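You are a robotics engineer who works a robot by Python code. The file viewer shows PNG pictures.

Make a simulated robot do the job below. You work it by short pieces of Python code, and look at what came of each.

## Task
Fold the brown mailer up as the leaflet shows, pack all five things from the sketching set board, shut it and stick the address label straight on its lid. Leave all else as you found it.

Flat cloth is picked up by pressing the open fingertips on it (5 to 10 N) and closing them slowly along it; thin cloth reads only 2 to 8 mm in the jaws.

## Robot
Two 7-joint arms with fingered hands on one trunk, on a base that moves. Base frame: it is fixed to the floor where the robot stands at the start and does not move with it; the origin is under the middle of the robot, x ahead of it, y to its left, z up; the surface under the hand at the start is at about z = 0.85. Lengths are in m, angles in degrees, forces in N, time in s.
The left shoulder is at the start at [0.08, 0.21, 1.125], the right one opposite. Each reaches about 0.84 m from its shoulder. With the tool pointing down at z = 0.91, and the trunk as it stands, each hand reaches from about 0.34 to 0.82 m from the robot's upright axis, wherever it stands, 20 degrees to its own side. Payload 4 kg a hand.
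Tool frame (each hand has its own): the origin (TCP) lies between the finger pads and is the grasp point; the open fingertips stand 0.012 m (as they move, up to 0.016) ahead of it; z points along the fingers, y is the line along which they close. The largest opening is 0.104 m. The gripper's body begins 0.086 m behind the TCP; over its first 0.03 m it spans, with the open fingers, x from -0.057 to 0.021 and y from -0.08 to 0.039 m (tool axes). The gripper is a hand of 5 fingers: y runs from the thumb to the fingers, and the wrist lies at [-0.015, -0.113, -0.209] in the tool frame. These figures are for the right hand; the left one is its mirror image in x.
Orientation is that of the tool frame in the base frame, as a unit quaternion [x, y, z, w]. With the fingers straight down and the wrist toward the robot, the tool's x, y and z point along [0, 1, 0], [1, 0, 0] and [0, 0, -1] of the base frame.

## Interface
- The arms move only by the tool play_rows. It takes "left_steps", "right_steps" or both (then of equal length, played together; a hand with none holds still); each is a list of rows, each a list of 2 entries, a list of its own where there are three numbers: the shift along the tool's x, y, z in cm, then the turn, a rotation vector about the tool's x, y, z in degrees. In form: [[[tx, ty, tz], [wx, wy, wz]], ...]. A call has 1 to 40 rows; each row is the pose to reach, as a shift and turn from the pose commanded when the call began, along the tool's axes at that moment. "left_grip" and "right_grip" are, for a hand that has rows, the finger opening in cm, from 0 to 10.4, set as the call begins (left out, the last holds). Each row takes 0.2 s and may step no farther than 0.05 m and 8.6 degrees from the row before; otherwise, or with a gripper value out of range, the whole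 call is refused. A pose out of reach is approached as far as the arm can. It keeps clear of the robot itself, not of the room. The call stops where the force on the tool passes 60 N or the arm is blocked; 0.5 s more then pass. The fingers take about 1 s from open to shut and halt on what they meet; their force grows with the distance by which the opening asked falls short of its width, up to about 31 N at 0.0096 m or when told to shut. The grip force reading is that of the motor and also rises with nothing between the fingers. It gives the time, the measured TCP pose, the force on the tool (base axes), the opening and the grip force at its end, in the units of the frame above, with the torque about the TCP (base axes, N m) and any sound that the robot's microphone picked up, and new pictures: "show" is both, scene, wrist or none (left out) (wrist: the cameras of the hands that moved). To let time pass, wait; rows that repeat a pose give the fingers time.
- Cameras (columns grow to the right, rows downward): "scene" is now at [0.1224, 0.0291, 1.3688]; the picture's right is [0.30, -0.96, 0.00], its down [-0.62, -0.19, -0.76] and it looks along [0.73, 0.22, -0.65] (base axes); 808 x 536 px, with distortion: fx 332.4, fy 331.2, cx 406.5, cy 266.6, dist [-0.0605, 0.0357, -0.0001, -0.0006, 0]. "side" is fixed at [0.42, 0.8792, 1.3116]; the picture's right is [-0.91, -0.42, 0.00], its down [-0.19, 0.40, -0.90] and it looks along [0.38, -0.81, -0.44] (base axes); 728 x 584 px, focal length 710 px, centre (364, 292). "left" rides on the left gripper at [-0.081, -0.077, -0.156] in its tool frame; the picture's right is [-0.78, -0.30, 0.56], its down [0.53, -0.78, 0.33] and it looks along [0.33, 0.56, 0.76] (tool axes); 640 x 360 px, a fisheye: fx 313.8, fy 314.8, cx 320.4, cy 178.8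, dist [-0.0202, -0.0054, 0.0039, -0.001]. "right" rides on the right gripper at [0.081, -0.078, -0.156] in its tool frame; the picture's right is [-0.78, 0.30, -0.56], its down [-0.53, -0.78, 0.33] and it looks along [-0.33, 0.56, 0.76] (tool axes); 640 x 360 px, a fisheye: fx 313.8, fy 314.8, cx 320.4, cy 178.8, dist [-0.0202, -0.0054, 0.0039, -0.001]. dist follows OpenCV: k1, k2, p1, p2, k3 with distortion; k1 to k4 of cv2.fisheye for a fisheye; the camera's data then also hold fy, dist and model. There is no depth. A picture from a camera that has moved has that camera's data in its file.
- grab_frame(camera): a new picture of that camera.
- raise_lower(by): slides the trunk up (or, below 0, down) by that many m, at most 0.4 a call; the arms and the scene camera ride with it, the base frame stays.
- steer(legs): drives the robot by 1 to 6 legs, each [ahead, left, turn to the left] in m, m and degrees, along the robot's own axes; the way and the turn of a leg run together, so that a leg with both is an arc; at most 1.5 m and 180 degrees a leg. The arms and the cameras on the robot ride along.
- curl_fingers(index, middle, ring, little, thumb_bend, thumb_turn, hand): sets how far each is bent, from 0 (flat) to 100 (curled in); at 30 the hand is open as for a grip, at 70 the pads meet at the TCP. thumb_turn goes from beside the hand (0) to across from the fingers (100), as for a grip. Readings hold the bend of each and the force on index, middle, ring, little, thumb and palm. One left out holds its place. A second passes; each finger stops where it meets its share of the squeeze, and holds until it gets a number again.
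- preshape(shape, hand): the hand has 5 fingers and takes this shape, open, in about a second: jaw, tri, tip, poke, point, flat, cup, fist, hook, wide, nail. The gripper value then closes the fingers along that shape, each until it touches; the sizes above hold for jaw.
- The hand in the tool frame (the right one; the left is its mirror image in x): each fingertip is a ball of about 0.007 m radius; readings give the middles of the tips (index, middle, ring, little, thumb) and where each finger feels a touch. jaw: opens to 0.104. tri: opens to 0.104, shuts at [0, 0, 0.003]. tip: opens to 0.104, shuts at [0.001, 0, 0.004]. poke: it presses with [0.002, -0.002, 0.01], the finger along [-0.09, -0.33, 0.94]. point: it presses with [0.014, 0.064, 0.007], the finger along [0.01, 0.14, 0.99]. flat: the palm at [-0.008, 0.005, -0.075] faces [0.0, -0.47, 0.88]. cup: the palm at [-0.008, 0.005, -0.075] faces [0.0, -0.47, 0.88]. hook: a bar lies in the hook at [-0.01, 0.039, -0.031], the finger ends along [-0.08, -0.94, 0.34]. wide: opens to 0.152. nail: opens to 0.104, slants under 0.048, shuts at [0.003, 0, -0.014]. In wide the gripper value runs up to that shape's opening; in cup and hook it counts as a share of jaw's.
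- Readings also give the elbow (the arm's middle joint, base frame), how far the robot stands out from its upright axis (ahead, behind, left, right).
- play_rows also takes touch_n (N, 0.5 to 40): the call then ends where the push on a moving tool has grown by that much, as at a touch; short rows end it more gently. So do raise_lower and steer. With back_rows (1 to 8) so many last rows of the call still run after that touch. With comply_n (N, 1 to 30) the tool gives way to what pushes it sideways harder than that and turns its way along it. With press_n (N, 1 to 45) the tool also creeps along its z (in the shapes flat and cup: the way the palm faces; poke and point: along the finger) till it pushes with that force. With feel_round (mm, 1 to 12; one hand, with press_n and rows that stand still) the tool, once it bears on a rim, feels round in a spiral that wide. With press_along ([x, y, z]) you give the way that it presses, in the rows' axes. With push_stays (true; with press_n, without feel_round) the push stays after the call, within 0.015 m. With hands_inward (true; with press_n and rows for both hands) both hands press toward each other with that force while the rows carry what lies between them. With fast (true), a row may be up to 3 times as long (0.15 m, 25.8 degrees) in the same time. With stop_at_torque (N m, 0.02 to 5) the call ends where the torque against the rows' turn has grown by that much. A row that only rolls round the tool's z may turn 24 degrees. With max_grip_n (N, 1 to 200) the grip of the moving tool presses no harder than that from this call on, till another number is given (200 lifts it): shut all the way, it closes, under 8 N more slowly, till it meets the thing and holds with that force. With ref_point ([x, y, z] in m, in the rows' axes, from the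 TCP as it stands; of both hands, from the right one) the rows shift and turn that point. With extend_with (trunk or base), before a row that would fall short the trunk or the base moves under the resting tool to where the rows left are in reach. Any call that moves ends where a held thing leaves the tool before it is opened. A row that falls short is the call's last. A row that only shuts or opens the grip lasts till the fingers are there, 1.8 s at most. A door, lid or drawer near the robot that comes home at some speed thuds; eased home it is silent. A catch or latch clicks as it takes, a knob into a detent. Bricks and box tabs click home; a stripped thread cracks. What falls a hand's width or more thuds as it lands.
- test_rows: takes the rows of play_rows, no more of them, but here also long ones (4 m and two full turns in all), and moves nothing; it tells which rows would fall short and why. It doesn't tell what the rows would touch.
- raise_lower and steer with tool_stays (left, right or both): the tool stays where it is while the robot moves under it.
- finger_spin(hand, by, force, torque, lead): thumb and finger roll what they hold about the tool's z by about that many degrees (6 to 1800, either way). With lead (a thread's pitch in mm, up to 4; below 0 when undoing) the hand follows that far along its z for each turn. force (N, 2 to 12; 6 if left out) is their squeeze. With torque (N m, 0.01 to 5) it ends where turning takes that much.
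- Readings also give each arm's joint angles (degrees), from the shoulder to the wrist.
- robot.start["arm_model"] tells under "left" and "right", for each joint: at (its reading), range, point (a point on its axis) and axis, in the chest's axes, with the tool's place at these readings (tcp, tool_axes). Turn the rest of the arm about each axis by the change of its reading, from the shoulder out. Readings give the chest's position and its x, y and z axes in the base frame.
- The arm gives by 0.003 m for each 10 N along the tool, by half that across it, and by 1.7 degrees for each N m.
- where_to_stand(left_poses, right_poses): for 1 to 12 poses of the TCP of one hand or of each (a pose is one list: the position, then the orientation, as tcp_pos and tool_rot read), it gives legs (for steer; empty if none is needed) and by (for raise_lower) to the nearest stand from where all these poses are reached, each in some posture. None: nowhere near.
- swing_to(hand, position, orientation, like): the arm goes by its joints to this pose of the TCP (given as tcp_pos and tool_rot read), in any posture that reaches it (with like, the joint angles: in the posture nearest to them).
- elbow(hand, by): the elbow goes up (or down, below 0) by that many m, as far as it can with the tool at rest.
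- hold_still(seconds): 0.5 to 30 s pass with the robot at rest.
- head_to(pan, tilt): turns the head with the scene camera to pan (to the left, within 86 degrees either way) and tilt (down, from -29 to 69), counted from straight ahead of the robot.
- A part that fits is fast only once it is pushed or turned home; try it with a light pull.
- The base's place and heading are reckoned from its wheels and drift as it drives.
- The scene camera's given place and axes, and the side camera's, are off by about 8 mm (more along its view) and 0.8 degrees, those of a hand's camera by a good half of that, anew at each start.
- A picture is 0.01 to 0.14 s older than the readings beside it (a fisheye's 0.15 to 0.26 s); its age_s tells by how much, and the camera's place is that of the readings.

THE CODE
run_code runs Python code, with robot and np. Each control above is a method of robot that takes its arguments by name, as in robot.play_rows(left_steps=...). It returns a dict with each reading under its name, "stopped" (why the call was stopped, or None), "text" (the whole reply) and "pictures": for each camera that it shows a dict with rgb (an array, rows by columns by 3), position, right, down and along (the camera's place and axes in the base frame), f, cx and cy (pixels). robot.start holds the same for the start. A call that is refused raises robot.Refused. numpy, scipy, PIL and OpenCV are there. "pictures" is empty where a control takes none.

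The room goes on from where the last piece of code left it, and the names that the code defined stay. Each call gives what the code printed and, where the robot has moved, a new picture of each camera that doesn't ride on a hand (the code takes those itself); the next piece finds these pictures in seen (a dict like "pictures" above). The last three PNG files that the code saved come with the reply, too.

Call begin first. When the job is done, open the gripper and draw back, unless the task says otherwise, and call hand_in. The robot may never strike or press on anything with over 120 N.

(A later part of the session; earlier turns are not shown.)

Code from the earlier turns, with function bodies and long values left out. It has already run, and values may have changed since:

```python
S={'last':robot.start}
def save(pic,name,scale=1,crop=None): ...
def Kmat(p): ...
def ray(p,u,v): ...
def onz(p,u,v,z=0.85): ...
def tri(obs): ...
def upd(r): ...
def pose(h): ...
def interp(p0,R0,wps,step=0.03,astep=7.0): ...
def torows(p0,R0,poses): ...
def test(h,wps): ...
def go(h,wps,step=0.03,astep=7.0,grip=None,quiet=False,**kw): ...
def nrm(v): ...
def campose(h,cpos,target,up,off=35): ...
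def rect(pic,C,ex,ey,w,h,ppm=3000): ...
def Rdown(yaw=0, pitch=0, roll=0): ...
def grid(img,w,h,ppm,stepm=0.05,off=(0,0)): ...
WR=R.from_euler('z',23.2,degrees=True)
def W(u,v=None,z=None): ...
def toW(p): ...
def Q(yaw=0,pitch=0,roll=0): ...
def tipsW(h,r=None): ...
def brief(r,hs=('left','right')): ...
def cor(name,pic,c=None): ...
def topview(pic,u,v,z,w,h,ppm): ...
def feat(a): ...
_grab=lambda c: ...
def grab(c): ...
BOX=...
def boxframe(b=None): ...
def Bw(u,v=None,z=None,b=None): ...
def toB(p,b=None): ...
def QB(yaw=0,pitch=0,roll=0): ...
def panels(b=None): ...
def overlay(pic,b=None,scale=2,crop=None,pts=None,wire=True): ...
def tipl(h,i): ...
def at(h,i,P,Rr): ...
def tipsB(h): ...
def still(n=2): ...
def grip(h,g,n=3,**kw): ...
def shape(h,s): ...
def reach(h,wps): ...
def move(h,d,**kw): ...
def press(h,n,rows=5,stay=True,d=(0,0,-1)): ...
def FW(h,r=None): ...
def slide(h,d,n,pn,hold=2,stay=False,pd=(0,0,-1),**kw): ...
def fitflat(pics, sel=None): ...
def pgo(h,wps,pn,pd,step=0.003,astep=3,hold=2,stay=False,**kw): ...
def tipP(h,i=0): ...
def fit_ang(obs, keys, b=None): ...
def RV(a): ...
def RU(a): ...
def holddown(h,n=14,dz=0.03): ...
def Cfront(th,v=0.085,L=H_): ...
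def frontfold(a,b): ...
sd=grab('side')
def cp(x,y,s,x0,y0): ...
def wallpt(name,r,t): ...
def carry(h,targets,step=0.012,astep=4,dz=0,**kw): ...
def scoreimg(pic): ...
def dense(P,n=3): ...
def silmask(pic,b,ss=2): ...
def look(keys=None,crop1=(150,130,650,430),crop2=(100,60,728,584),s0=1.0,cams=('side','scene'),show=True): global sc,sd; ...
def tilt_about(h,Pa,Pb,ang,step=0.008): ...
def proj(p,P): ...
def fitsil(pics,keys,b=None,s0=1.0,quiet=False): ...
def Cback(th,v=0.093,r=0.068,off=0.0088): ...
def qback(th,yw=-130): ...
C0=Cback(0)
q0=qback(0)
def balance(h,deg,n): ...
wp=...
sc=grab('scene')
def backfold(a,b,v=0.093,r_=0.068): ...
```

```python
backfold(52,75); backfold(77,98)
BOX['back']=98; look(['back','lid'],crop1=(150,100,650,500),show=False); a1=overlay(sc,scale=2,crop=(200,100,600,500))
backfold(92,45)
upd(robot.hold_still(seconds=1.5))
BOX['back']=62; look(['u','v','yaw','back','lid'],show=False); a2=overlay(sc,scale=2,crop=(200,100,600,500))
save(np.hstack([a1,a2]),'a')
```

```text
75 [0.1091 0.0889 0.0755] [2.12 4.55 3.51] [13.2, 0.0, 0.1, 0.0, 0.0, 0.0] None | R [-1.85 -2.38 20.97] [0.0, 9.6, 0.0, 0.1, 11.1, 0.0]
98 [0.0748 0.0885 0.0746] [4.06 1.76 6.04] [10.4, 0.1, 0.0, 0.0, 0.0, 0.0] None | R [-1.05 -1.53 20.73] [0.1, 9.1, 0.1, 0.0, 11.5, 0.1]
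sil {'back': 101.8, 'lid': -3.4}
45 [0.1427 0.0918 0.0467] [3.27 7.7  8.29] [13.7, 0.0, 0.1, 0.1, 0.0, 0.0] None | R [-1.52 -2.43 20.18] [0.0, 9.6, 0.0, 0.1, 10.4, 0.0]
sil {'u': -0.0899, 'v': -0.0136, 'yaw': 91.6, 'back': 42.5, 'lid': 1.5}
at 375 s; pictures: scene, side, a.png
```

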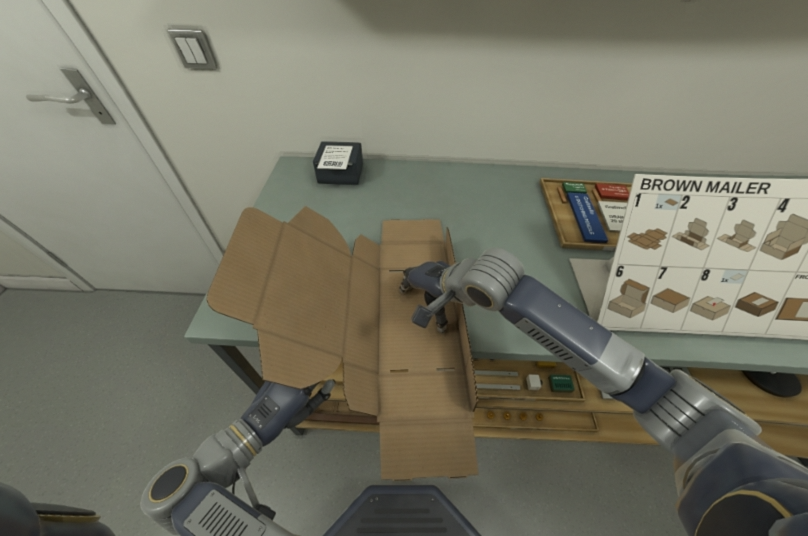

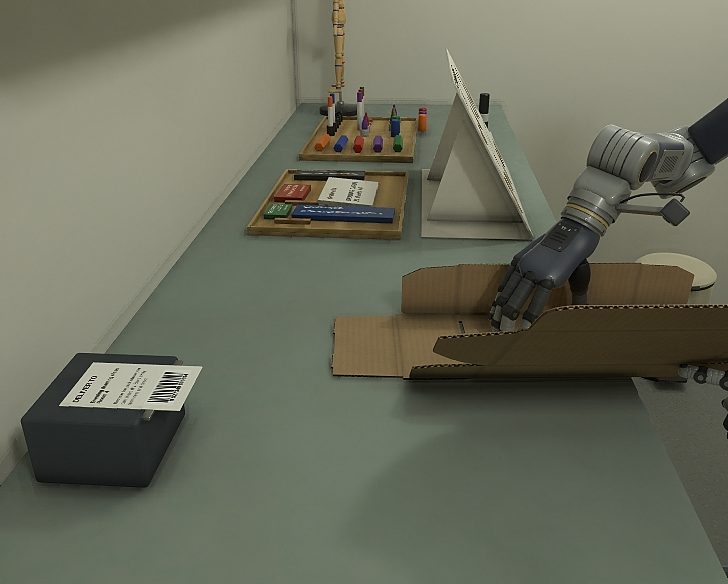

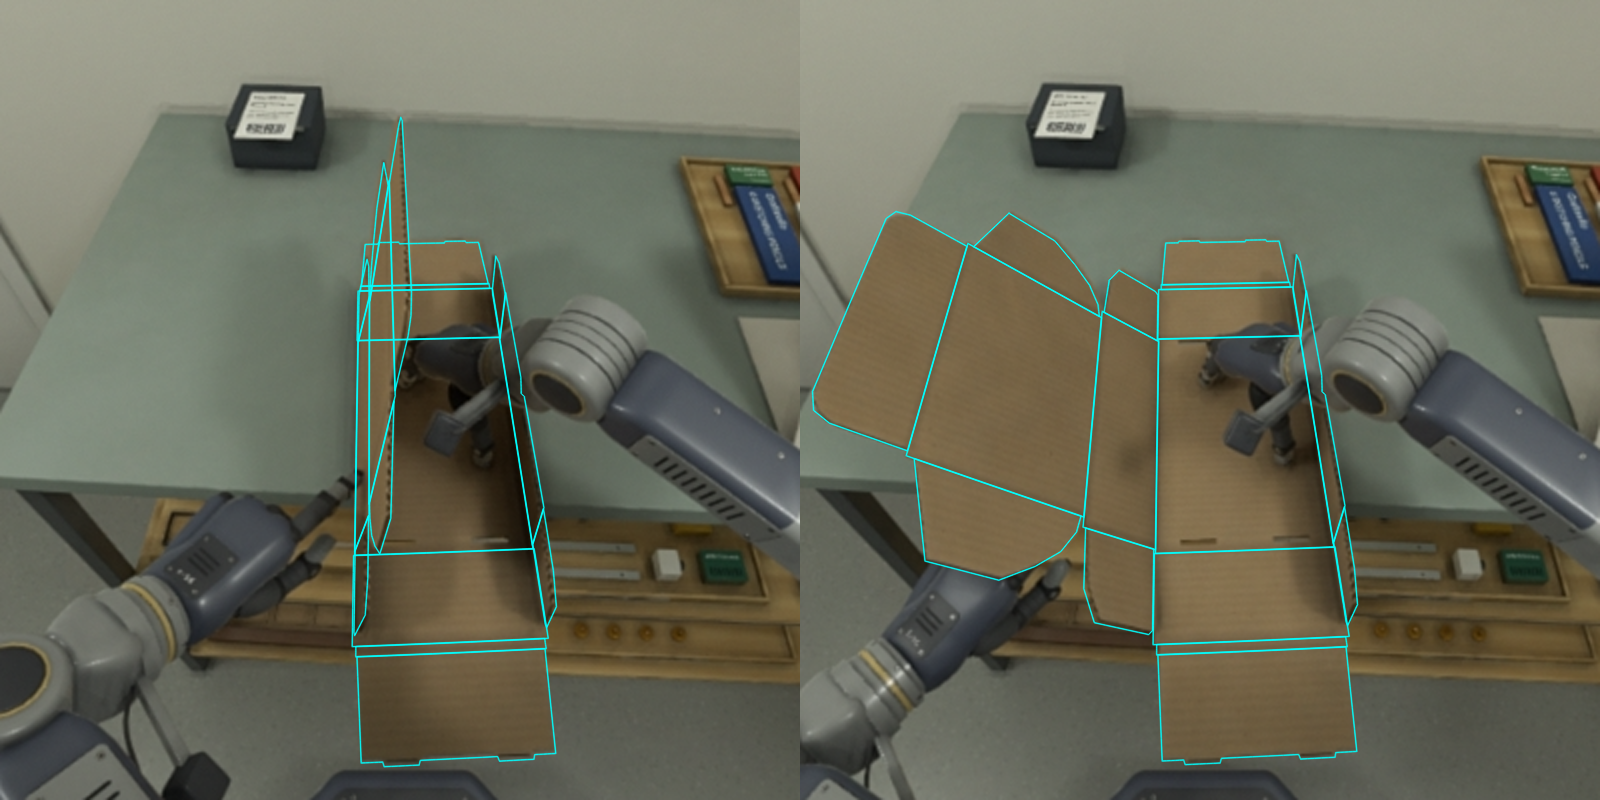

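```python
print(S['last']['left_touch'],S['last']['left_fingertips'][0],S['last']['left_bend'])
t=np.radians(43); e=Bw(np.cos(t),0,np.sin(t))-Bw(0,0,0); n=Bw(np.sin(t),0,-np.cos(t))-Bw(0,0,0)
for k in range(4):
    p,q=pose('left'); go('left',[(p+0.003*e,q)],quiet=True); r=upd(robot.play_rows(left_steps=still(3)))
    Fr=np.array(r['left_mean force'])@e; print(k,tipsB('left')[0],FW('left'),Fr,r['left_finger forces'][0])
    if Fr<2: break
p,q=pose('left'); go('left',[(p+0.015*n,q)],step=0.004,quiet=True); r=upd(robot.play_rows(left_steps=still(3))); print(tipsB('left')[0],FW('left'),r['left_finger forces'][0])
BOX['back']=58; look(['u','v','yaw','back','lid'],crop1=(150,100,650,500))
```

```text
[[-0.0025, 0.0938, -0.0142], None, None, None, None] [-0.0006, 0.0869, -0.0144] [8.0, 100.0, 100.0, 100.0, 98.0, 87.0]
0 [0.1359 0.1011 0.0279] [ 0.19  0.14 -0.08] 0.041501956247253946 0.0
[0.1447 0.101  0.0178] [ 0.15 -0.14 -0.01] 0.0
sil {'u': -0.0904, 'v': -0.0121, 'yaw': 91.6, 'back': 52.0, 'lid': -10.9}
at 383 s; pictures: scene, side, a.png, b.png
```

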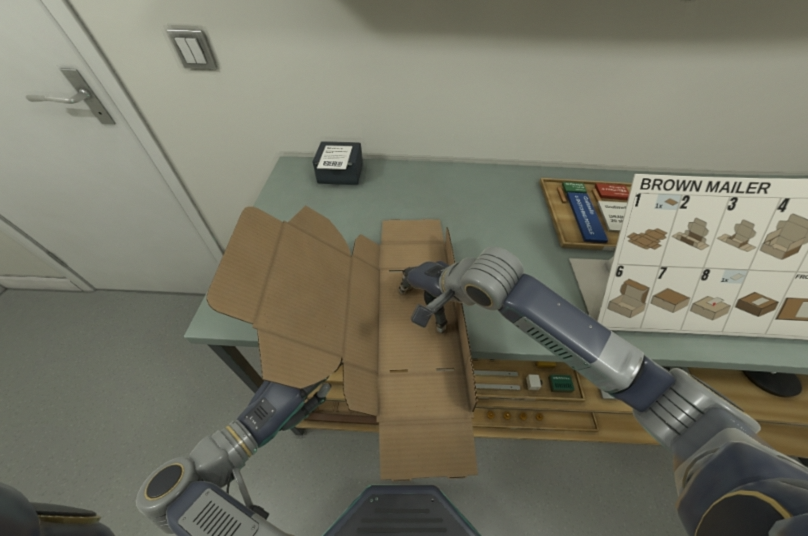

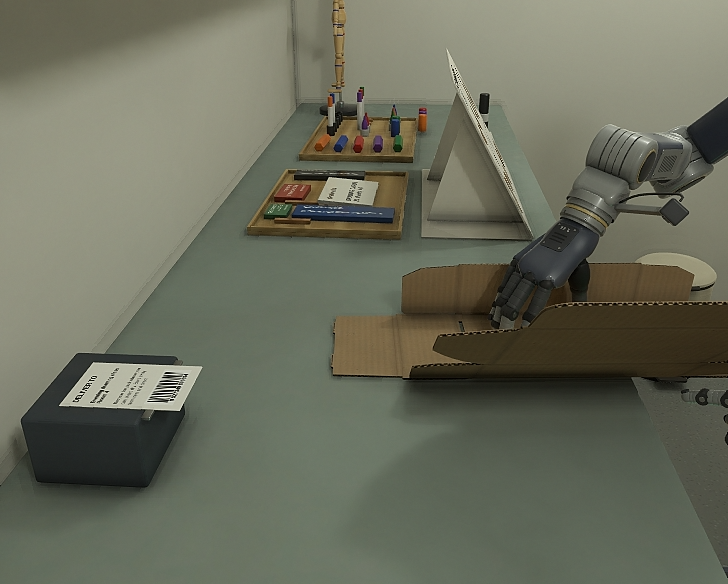

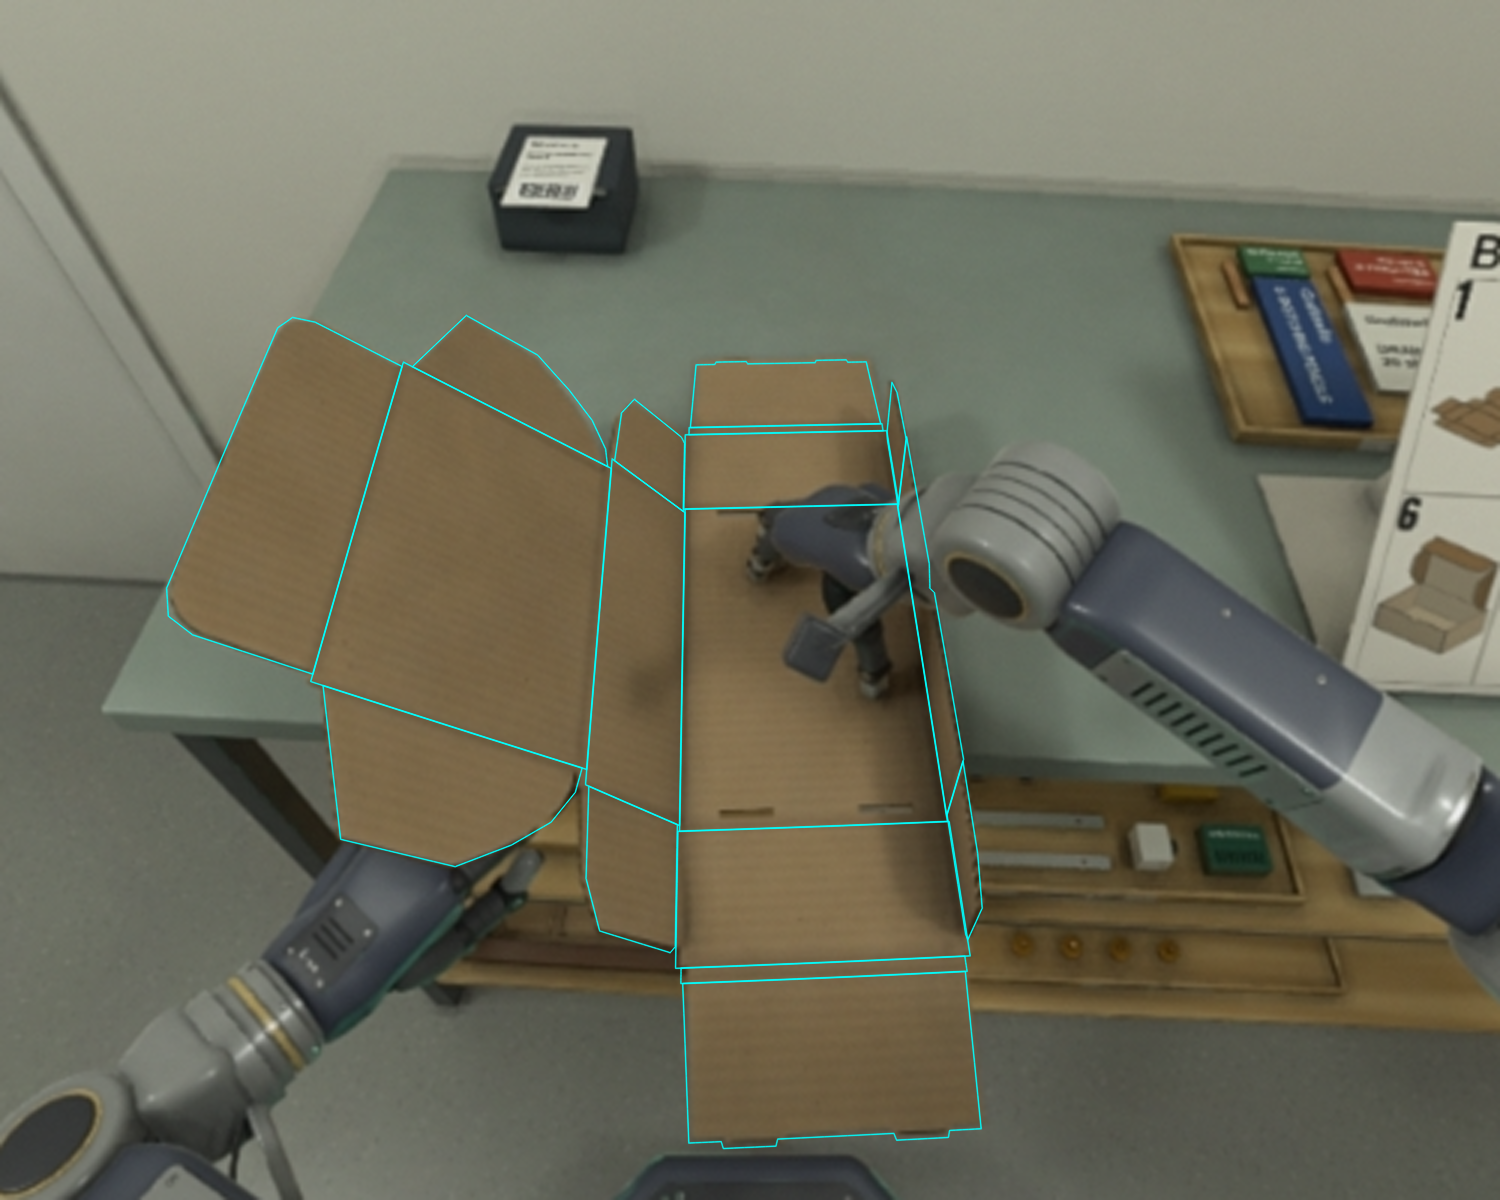

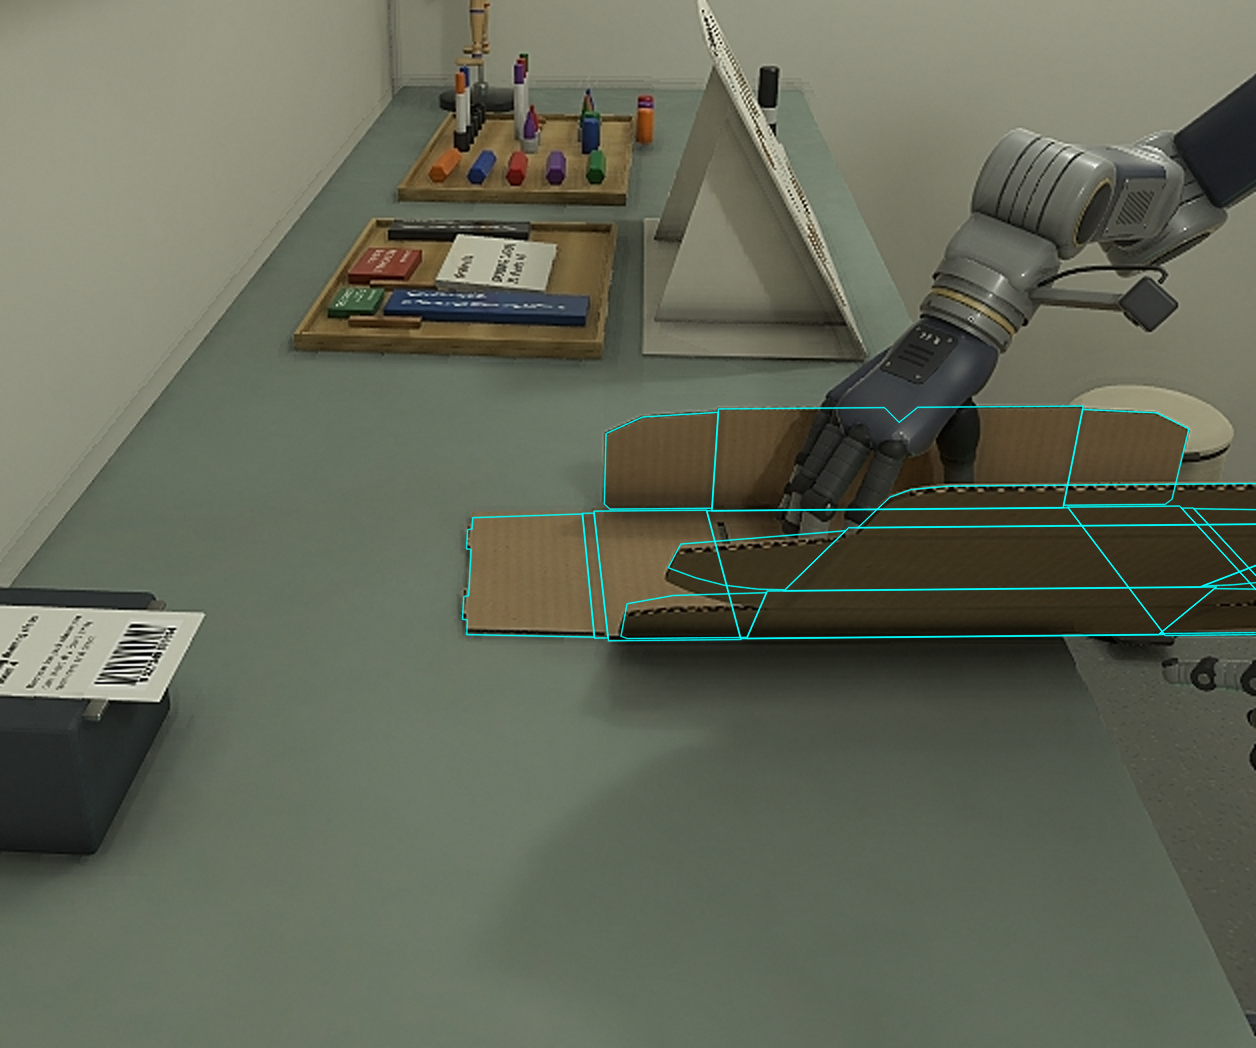

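```python
BOX.update(back=45,lid=-3,u=-0.089,v=-0.0134,yaw=91.4)
move('right',[0,0,0.11],step=0.015,quiet=True); grip('right',10.4,n=2)
q=QB(0,0)
wp=[(Bw(-0.077,0.03,0.125),q),(Bw(-0.077,0.03,0.025),q)]
if reach('right',wp):
    go('right',wp[:1],step=0.03,quiet=True); go('right',wp[1:],step=0.015,touch_n=4)
    holddown('right',20)
look(None,crop1=(150,100,650,500))
```

```text
t=395.3 stop=None
 right: tcpW=[-0.1178 -0.0911  0.0272] F=[0.  0.  0.3] w=0.0971 ff=[0.0, 0.0, 0.0, 0.0, 0.1, 0.1] q=[46, 52, -75, 88, 82, -81, -58] elW=[-0.34 -0.37  0.17]
hold right [-0.83 -2.87 14.07] [0.0, 19.6, 0.0, 0.0, 0.0, 0.0] [None, [-0.0082, 0.0616, 0.0114], None, None, None]
[[-0.0186  0.0343  0.008 ]
 [-0.0178  0.018   0.008 ]
 [-0.0166  0.0009  0.011 ]
 [-0.0215 -0.0141  0.0294]
 [-0.1366  0.0291  0.0051]]
at 399 s; pictures: scene, side, a.png, b.png
```

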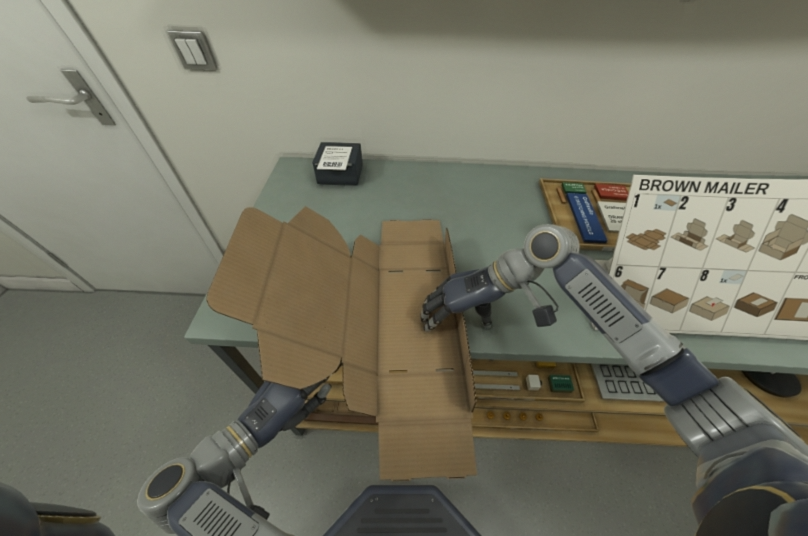

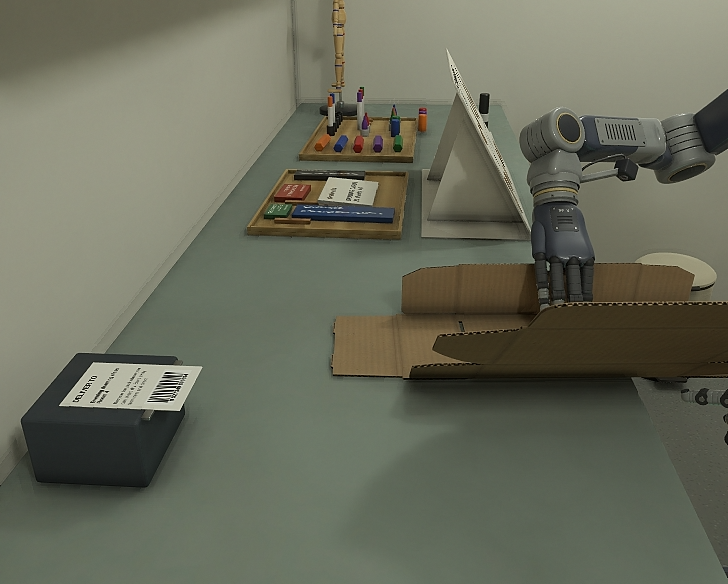

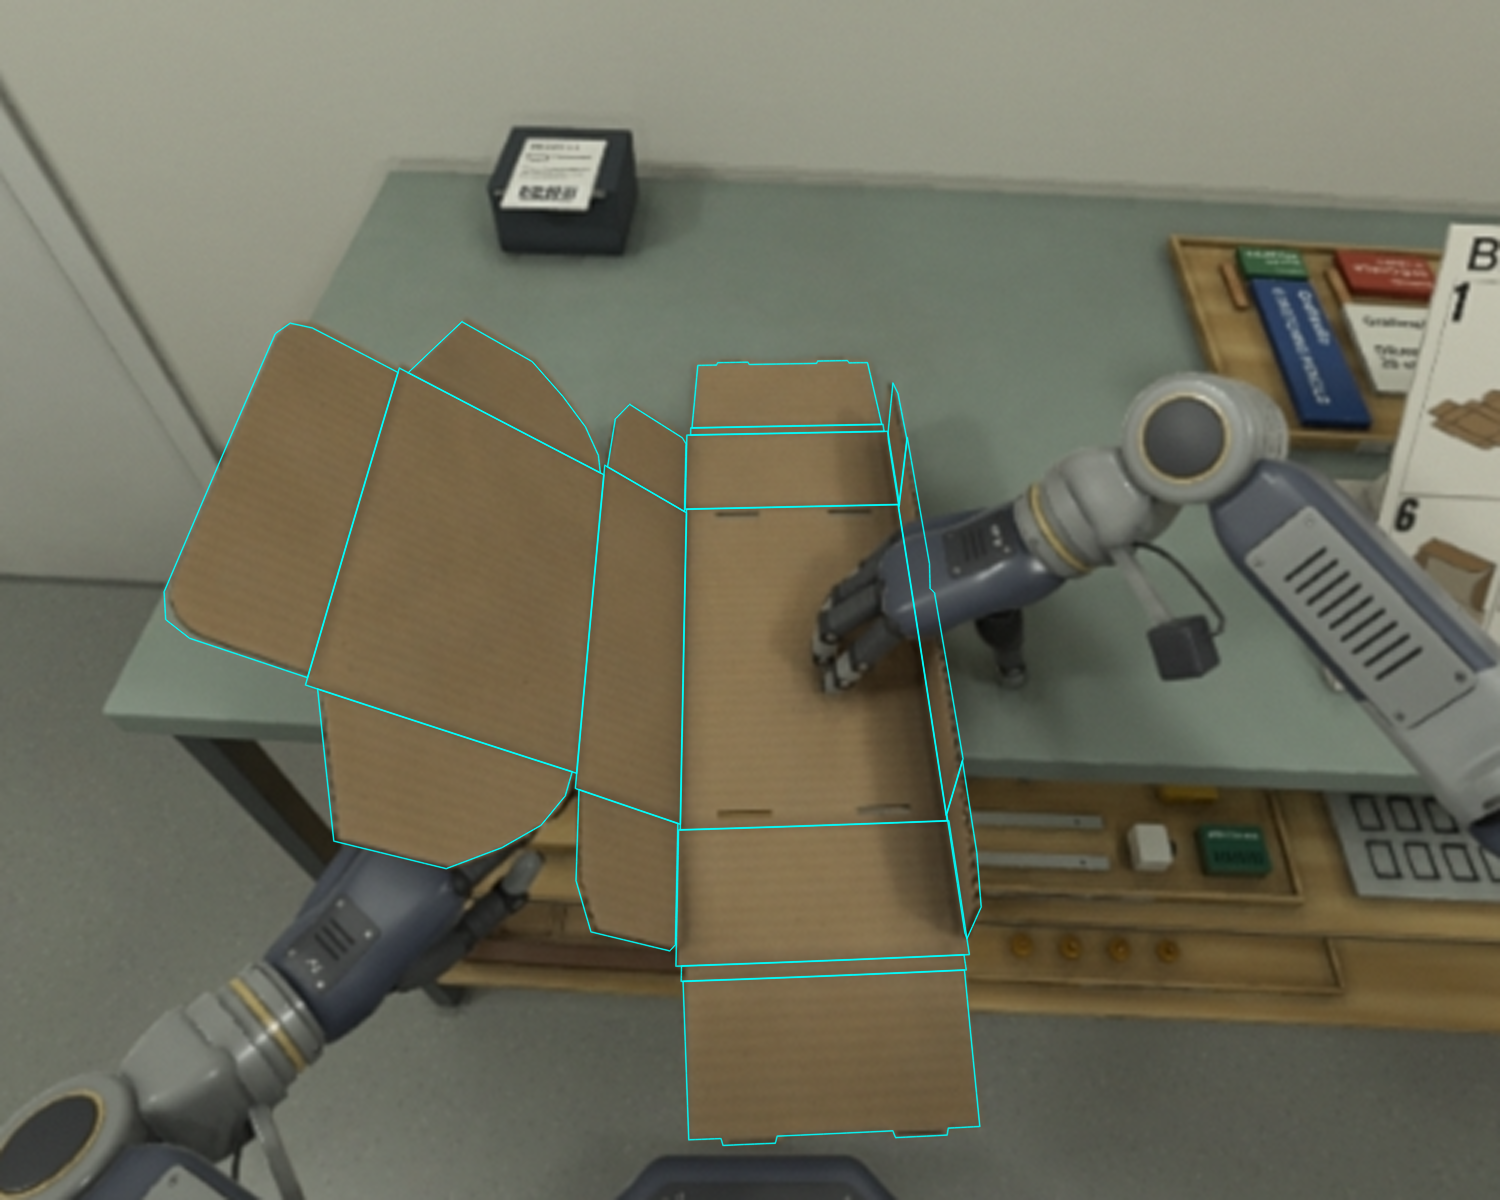

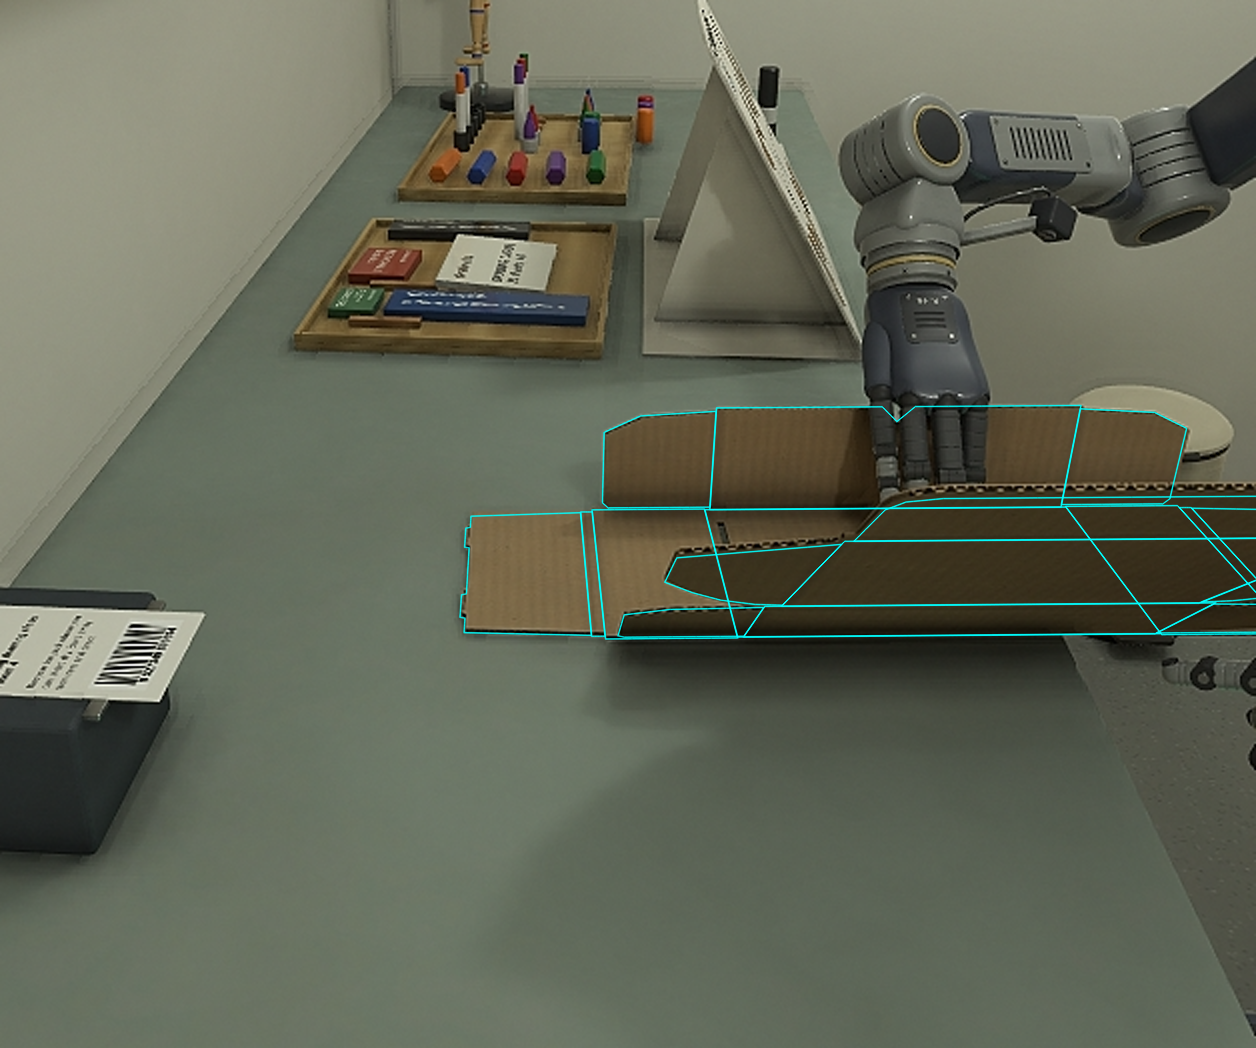

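```python
TIP=tipl('left',0); print(TIP)
def backfold(a,b,v=0.09,r_=0.057):
    r=go('left',[at('left',TIP,Cback(t,v,r_),qback(t)) for t in np.linspace(a,b,int(abs(b-a)/6)+2)],step=0.008,astep=4,quiet=True); st=r['stopped']
    r=upd(robot.play_rows(left_steps=still(3))); print(b,tipsB('left')[0],FW('left'),r['left_finger forces'],st,'| R',FW('right'),r['right_finger forces'])
backfold(36,70); backfold(72,100); backfold(102,118)
BOX['back']=118; BOX['lid']=0; look(['u','v','yaw','back','lid'],crop1=(150,100,650,500))
```

```text
[-0.0083  0.0741 -0.0046]
70 [0.1105 0.09   0.0475] [ 0.23  0.82 -0.6 ] [1.2, 0.1, 0.0, 0.0, 0.1, 0.0] None | R [-1.97 -4.69 19.15] [0.0, 18.9, 0.1, 0.0, 0.1, 0.0]
100 [0.083  0.0889 0.0536] [ 0.36  3.48 -1.02] [3.4, 0.0, 0.0, 0.0, 0.1, 0.0] None | R [-2.35 -5.21 19.61] [0.1, 19.5, 0.0, 0.0, 0.0, 0.0]
118 [0.0638 0.0878 0.0542] [-0.01  3.5   0.14] [3.4, 0.0, 0.0, 0.0, 0.0, 0.0] None | R [-2.16 -5.69 19.97] [0.1, 20.2, 0.0, 0.0, 0.1, 0.0]
sil {'u': -0.0895, 'v': -0.0144, 'yaw': 91.4, 'back': 118.0, 'lid': -6.0}
at 409 s; pictures: scene, side, a.png, b.png
```

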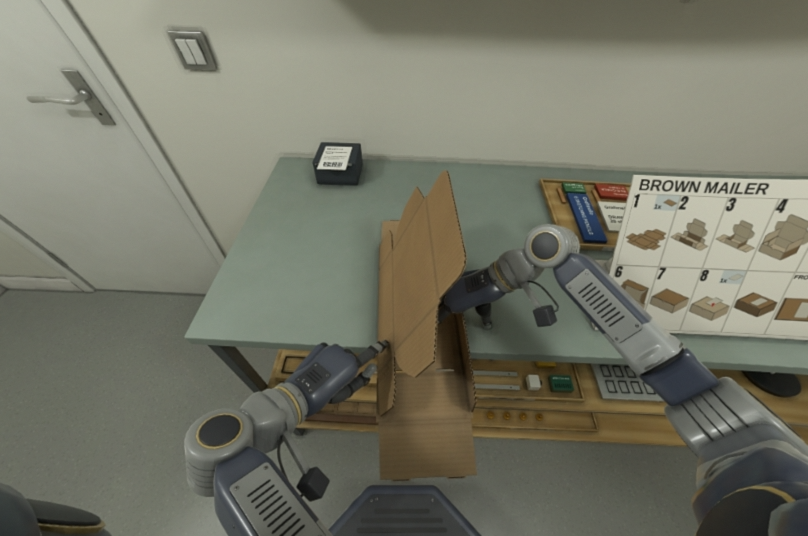

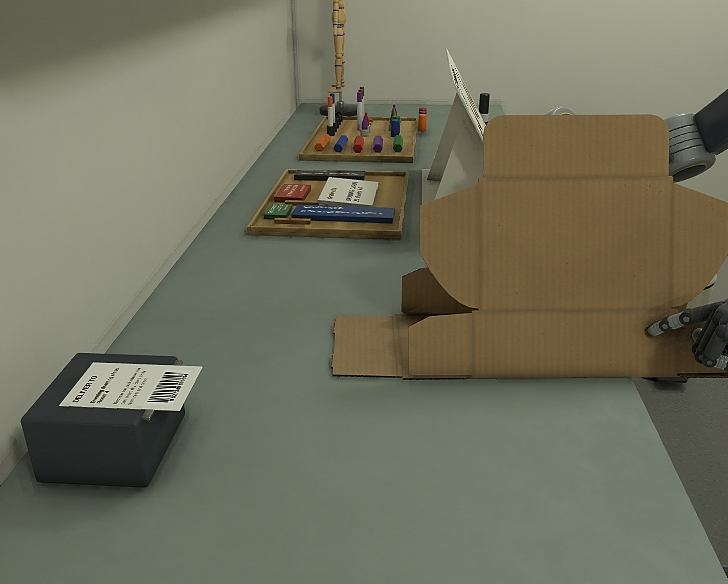

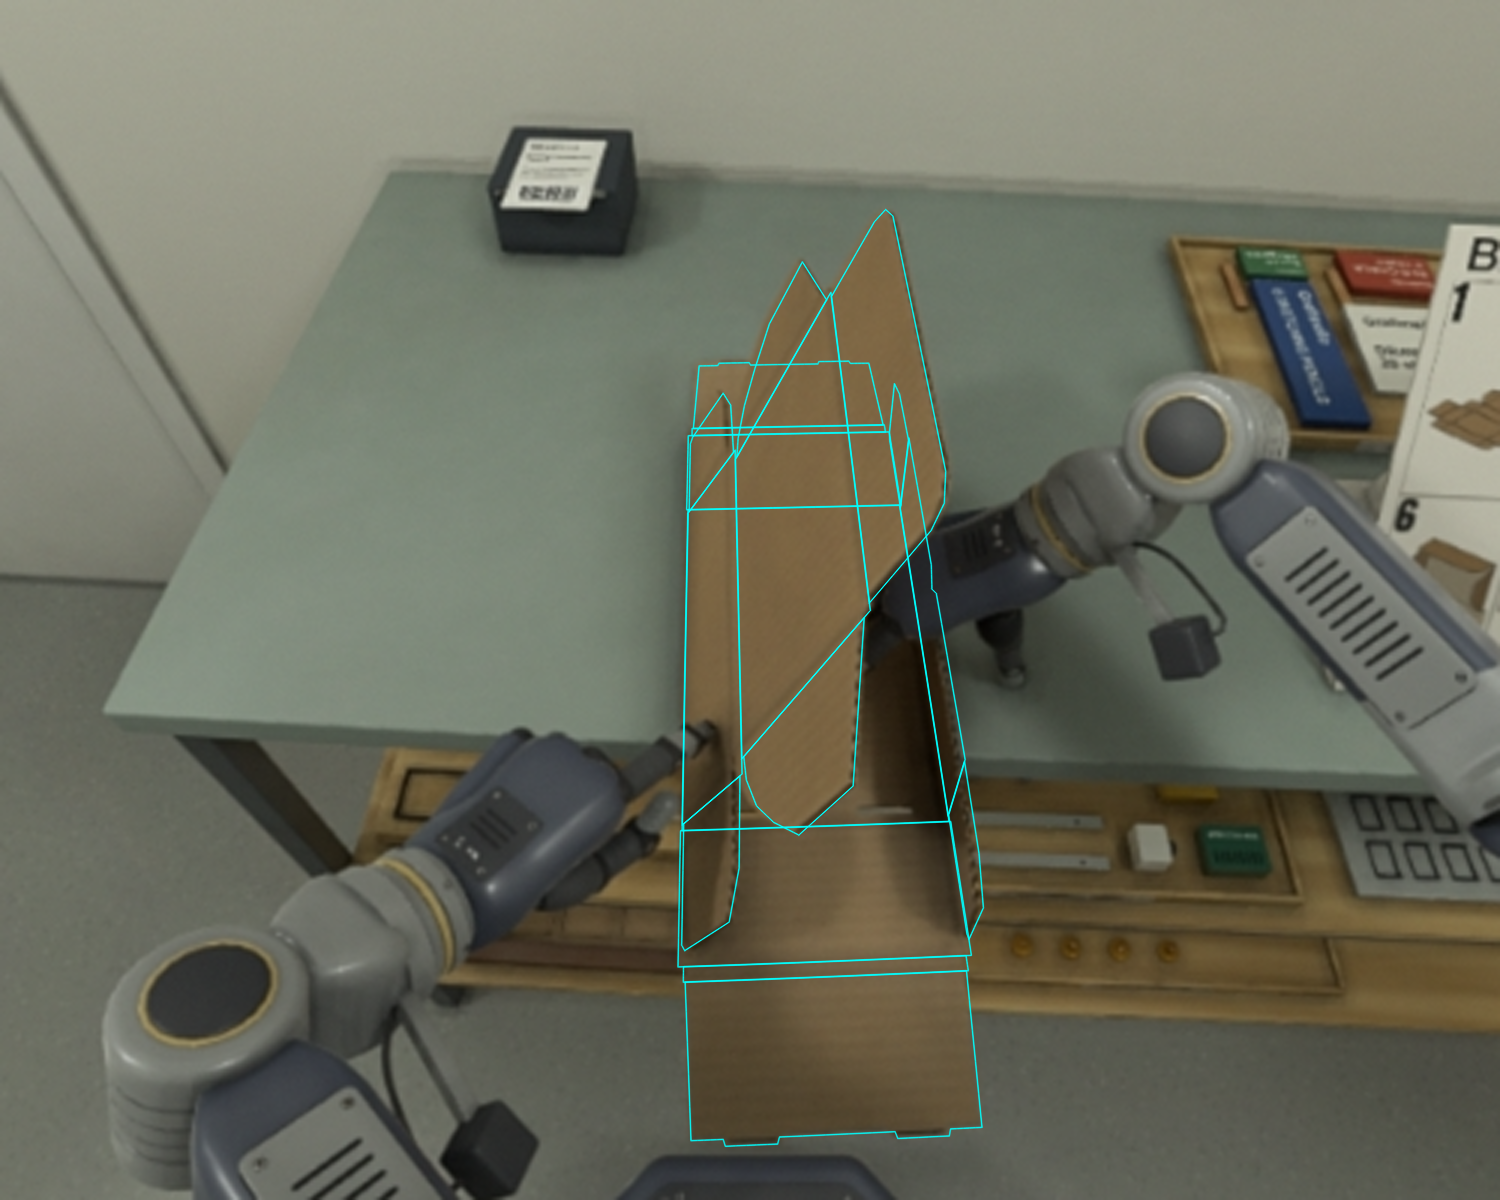

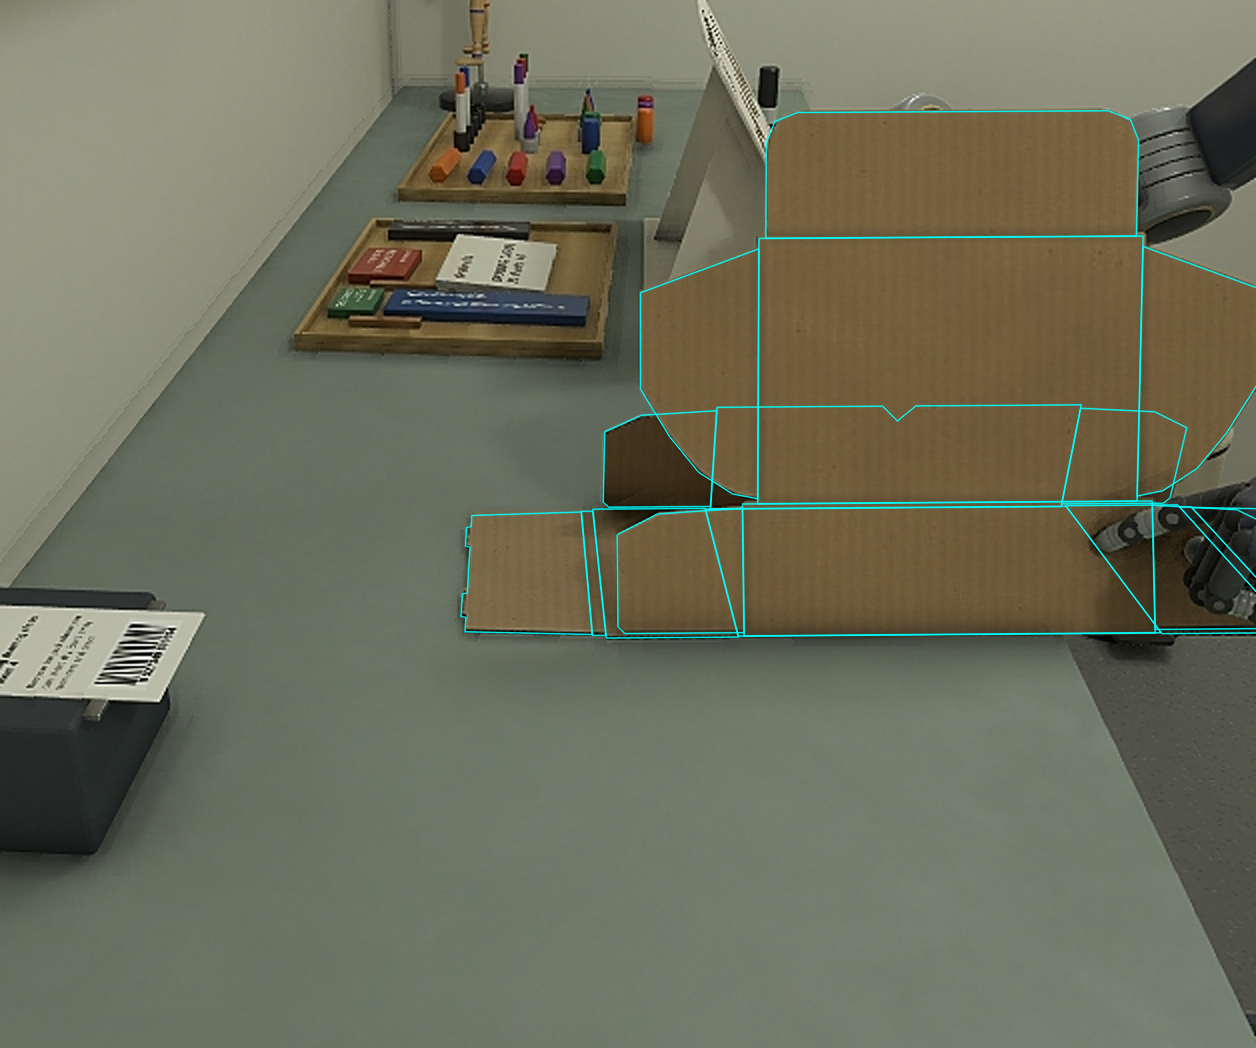

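```python
backfold(120,134)
BOX['back']=130; BOX['lid']=0; look(['back','lid'],show=False); a1=overlay(sc,scale=2,crop=(250,100,600,500))
backfold(126,66)
upd(robot.hold_still(seconds=2))
BOX['back']=88; BOX['lid']=0; look(['back','lid'],show=False); a2=overlay(sc,scale=2,crop=(250,100,600,500))
save(np.hstack([a1,a2]),'a'); save(overlay(sd,scale=2,crop=(250,40,728,420)),'b')
```

```text
134 [0.0512 0.0895 0.0464] [0.1  4.53 1.27] [3.9, 0.0, 0.1, 0.0, 0.0, 0.1] None | R [-2.15 -5.45 20.18] [0.0, 20.9, 0.0, 0.1, 0.1, 0.0]
sil {'back': 124.4, 'lid': 6.0}
66 [0.1086 0.0911 0.0466] [-0.08  0.02 -0.11] [0.0, 0.0, 0.0, 0.0, 0.0, 0.0] None | R [-1.52 -4.61 20.37] [0.0, 19.8, 0.1, 0.0, 0.2, 0.0]
sil {'back': 86.5, 'lid': 3.0}
at 417 s; pictures: scene, side, a.png, b.png
```

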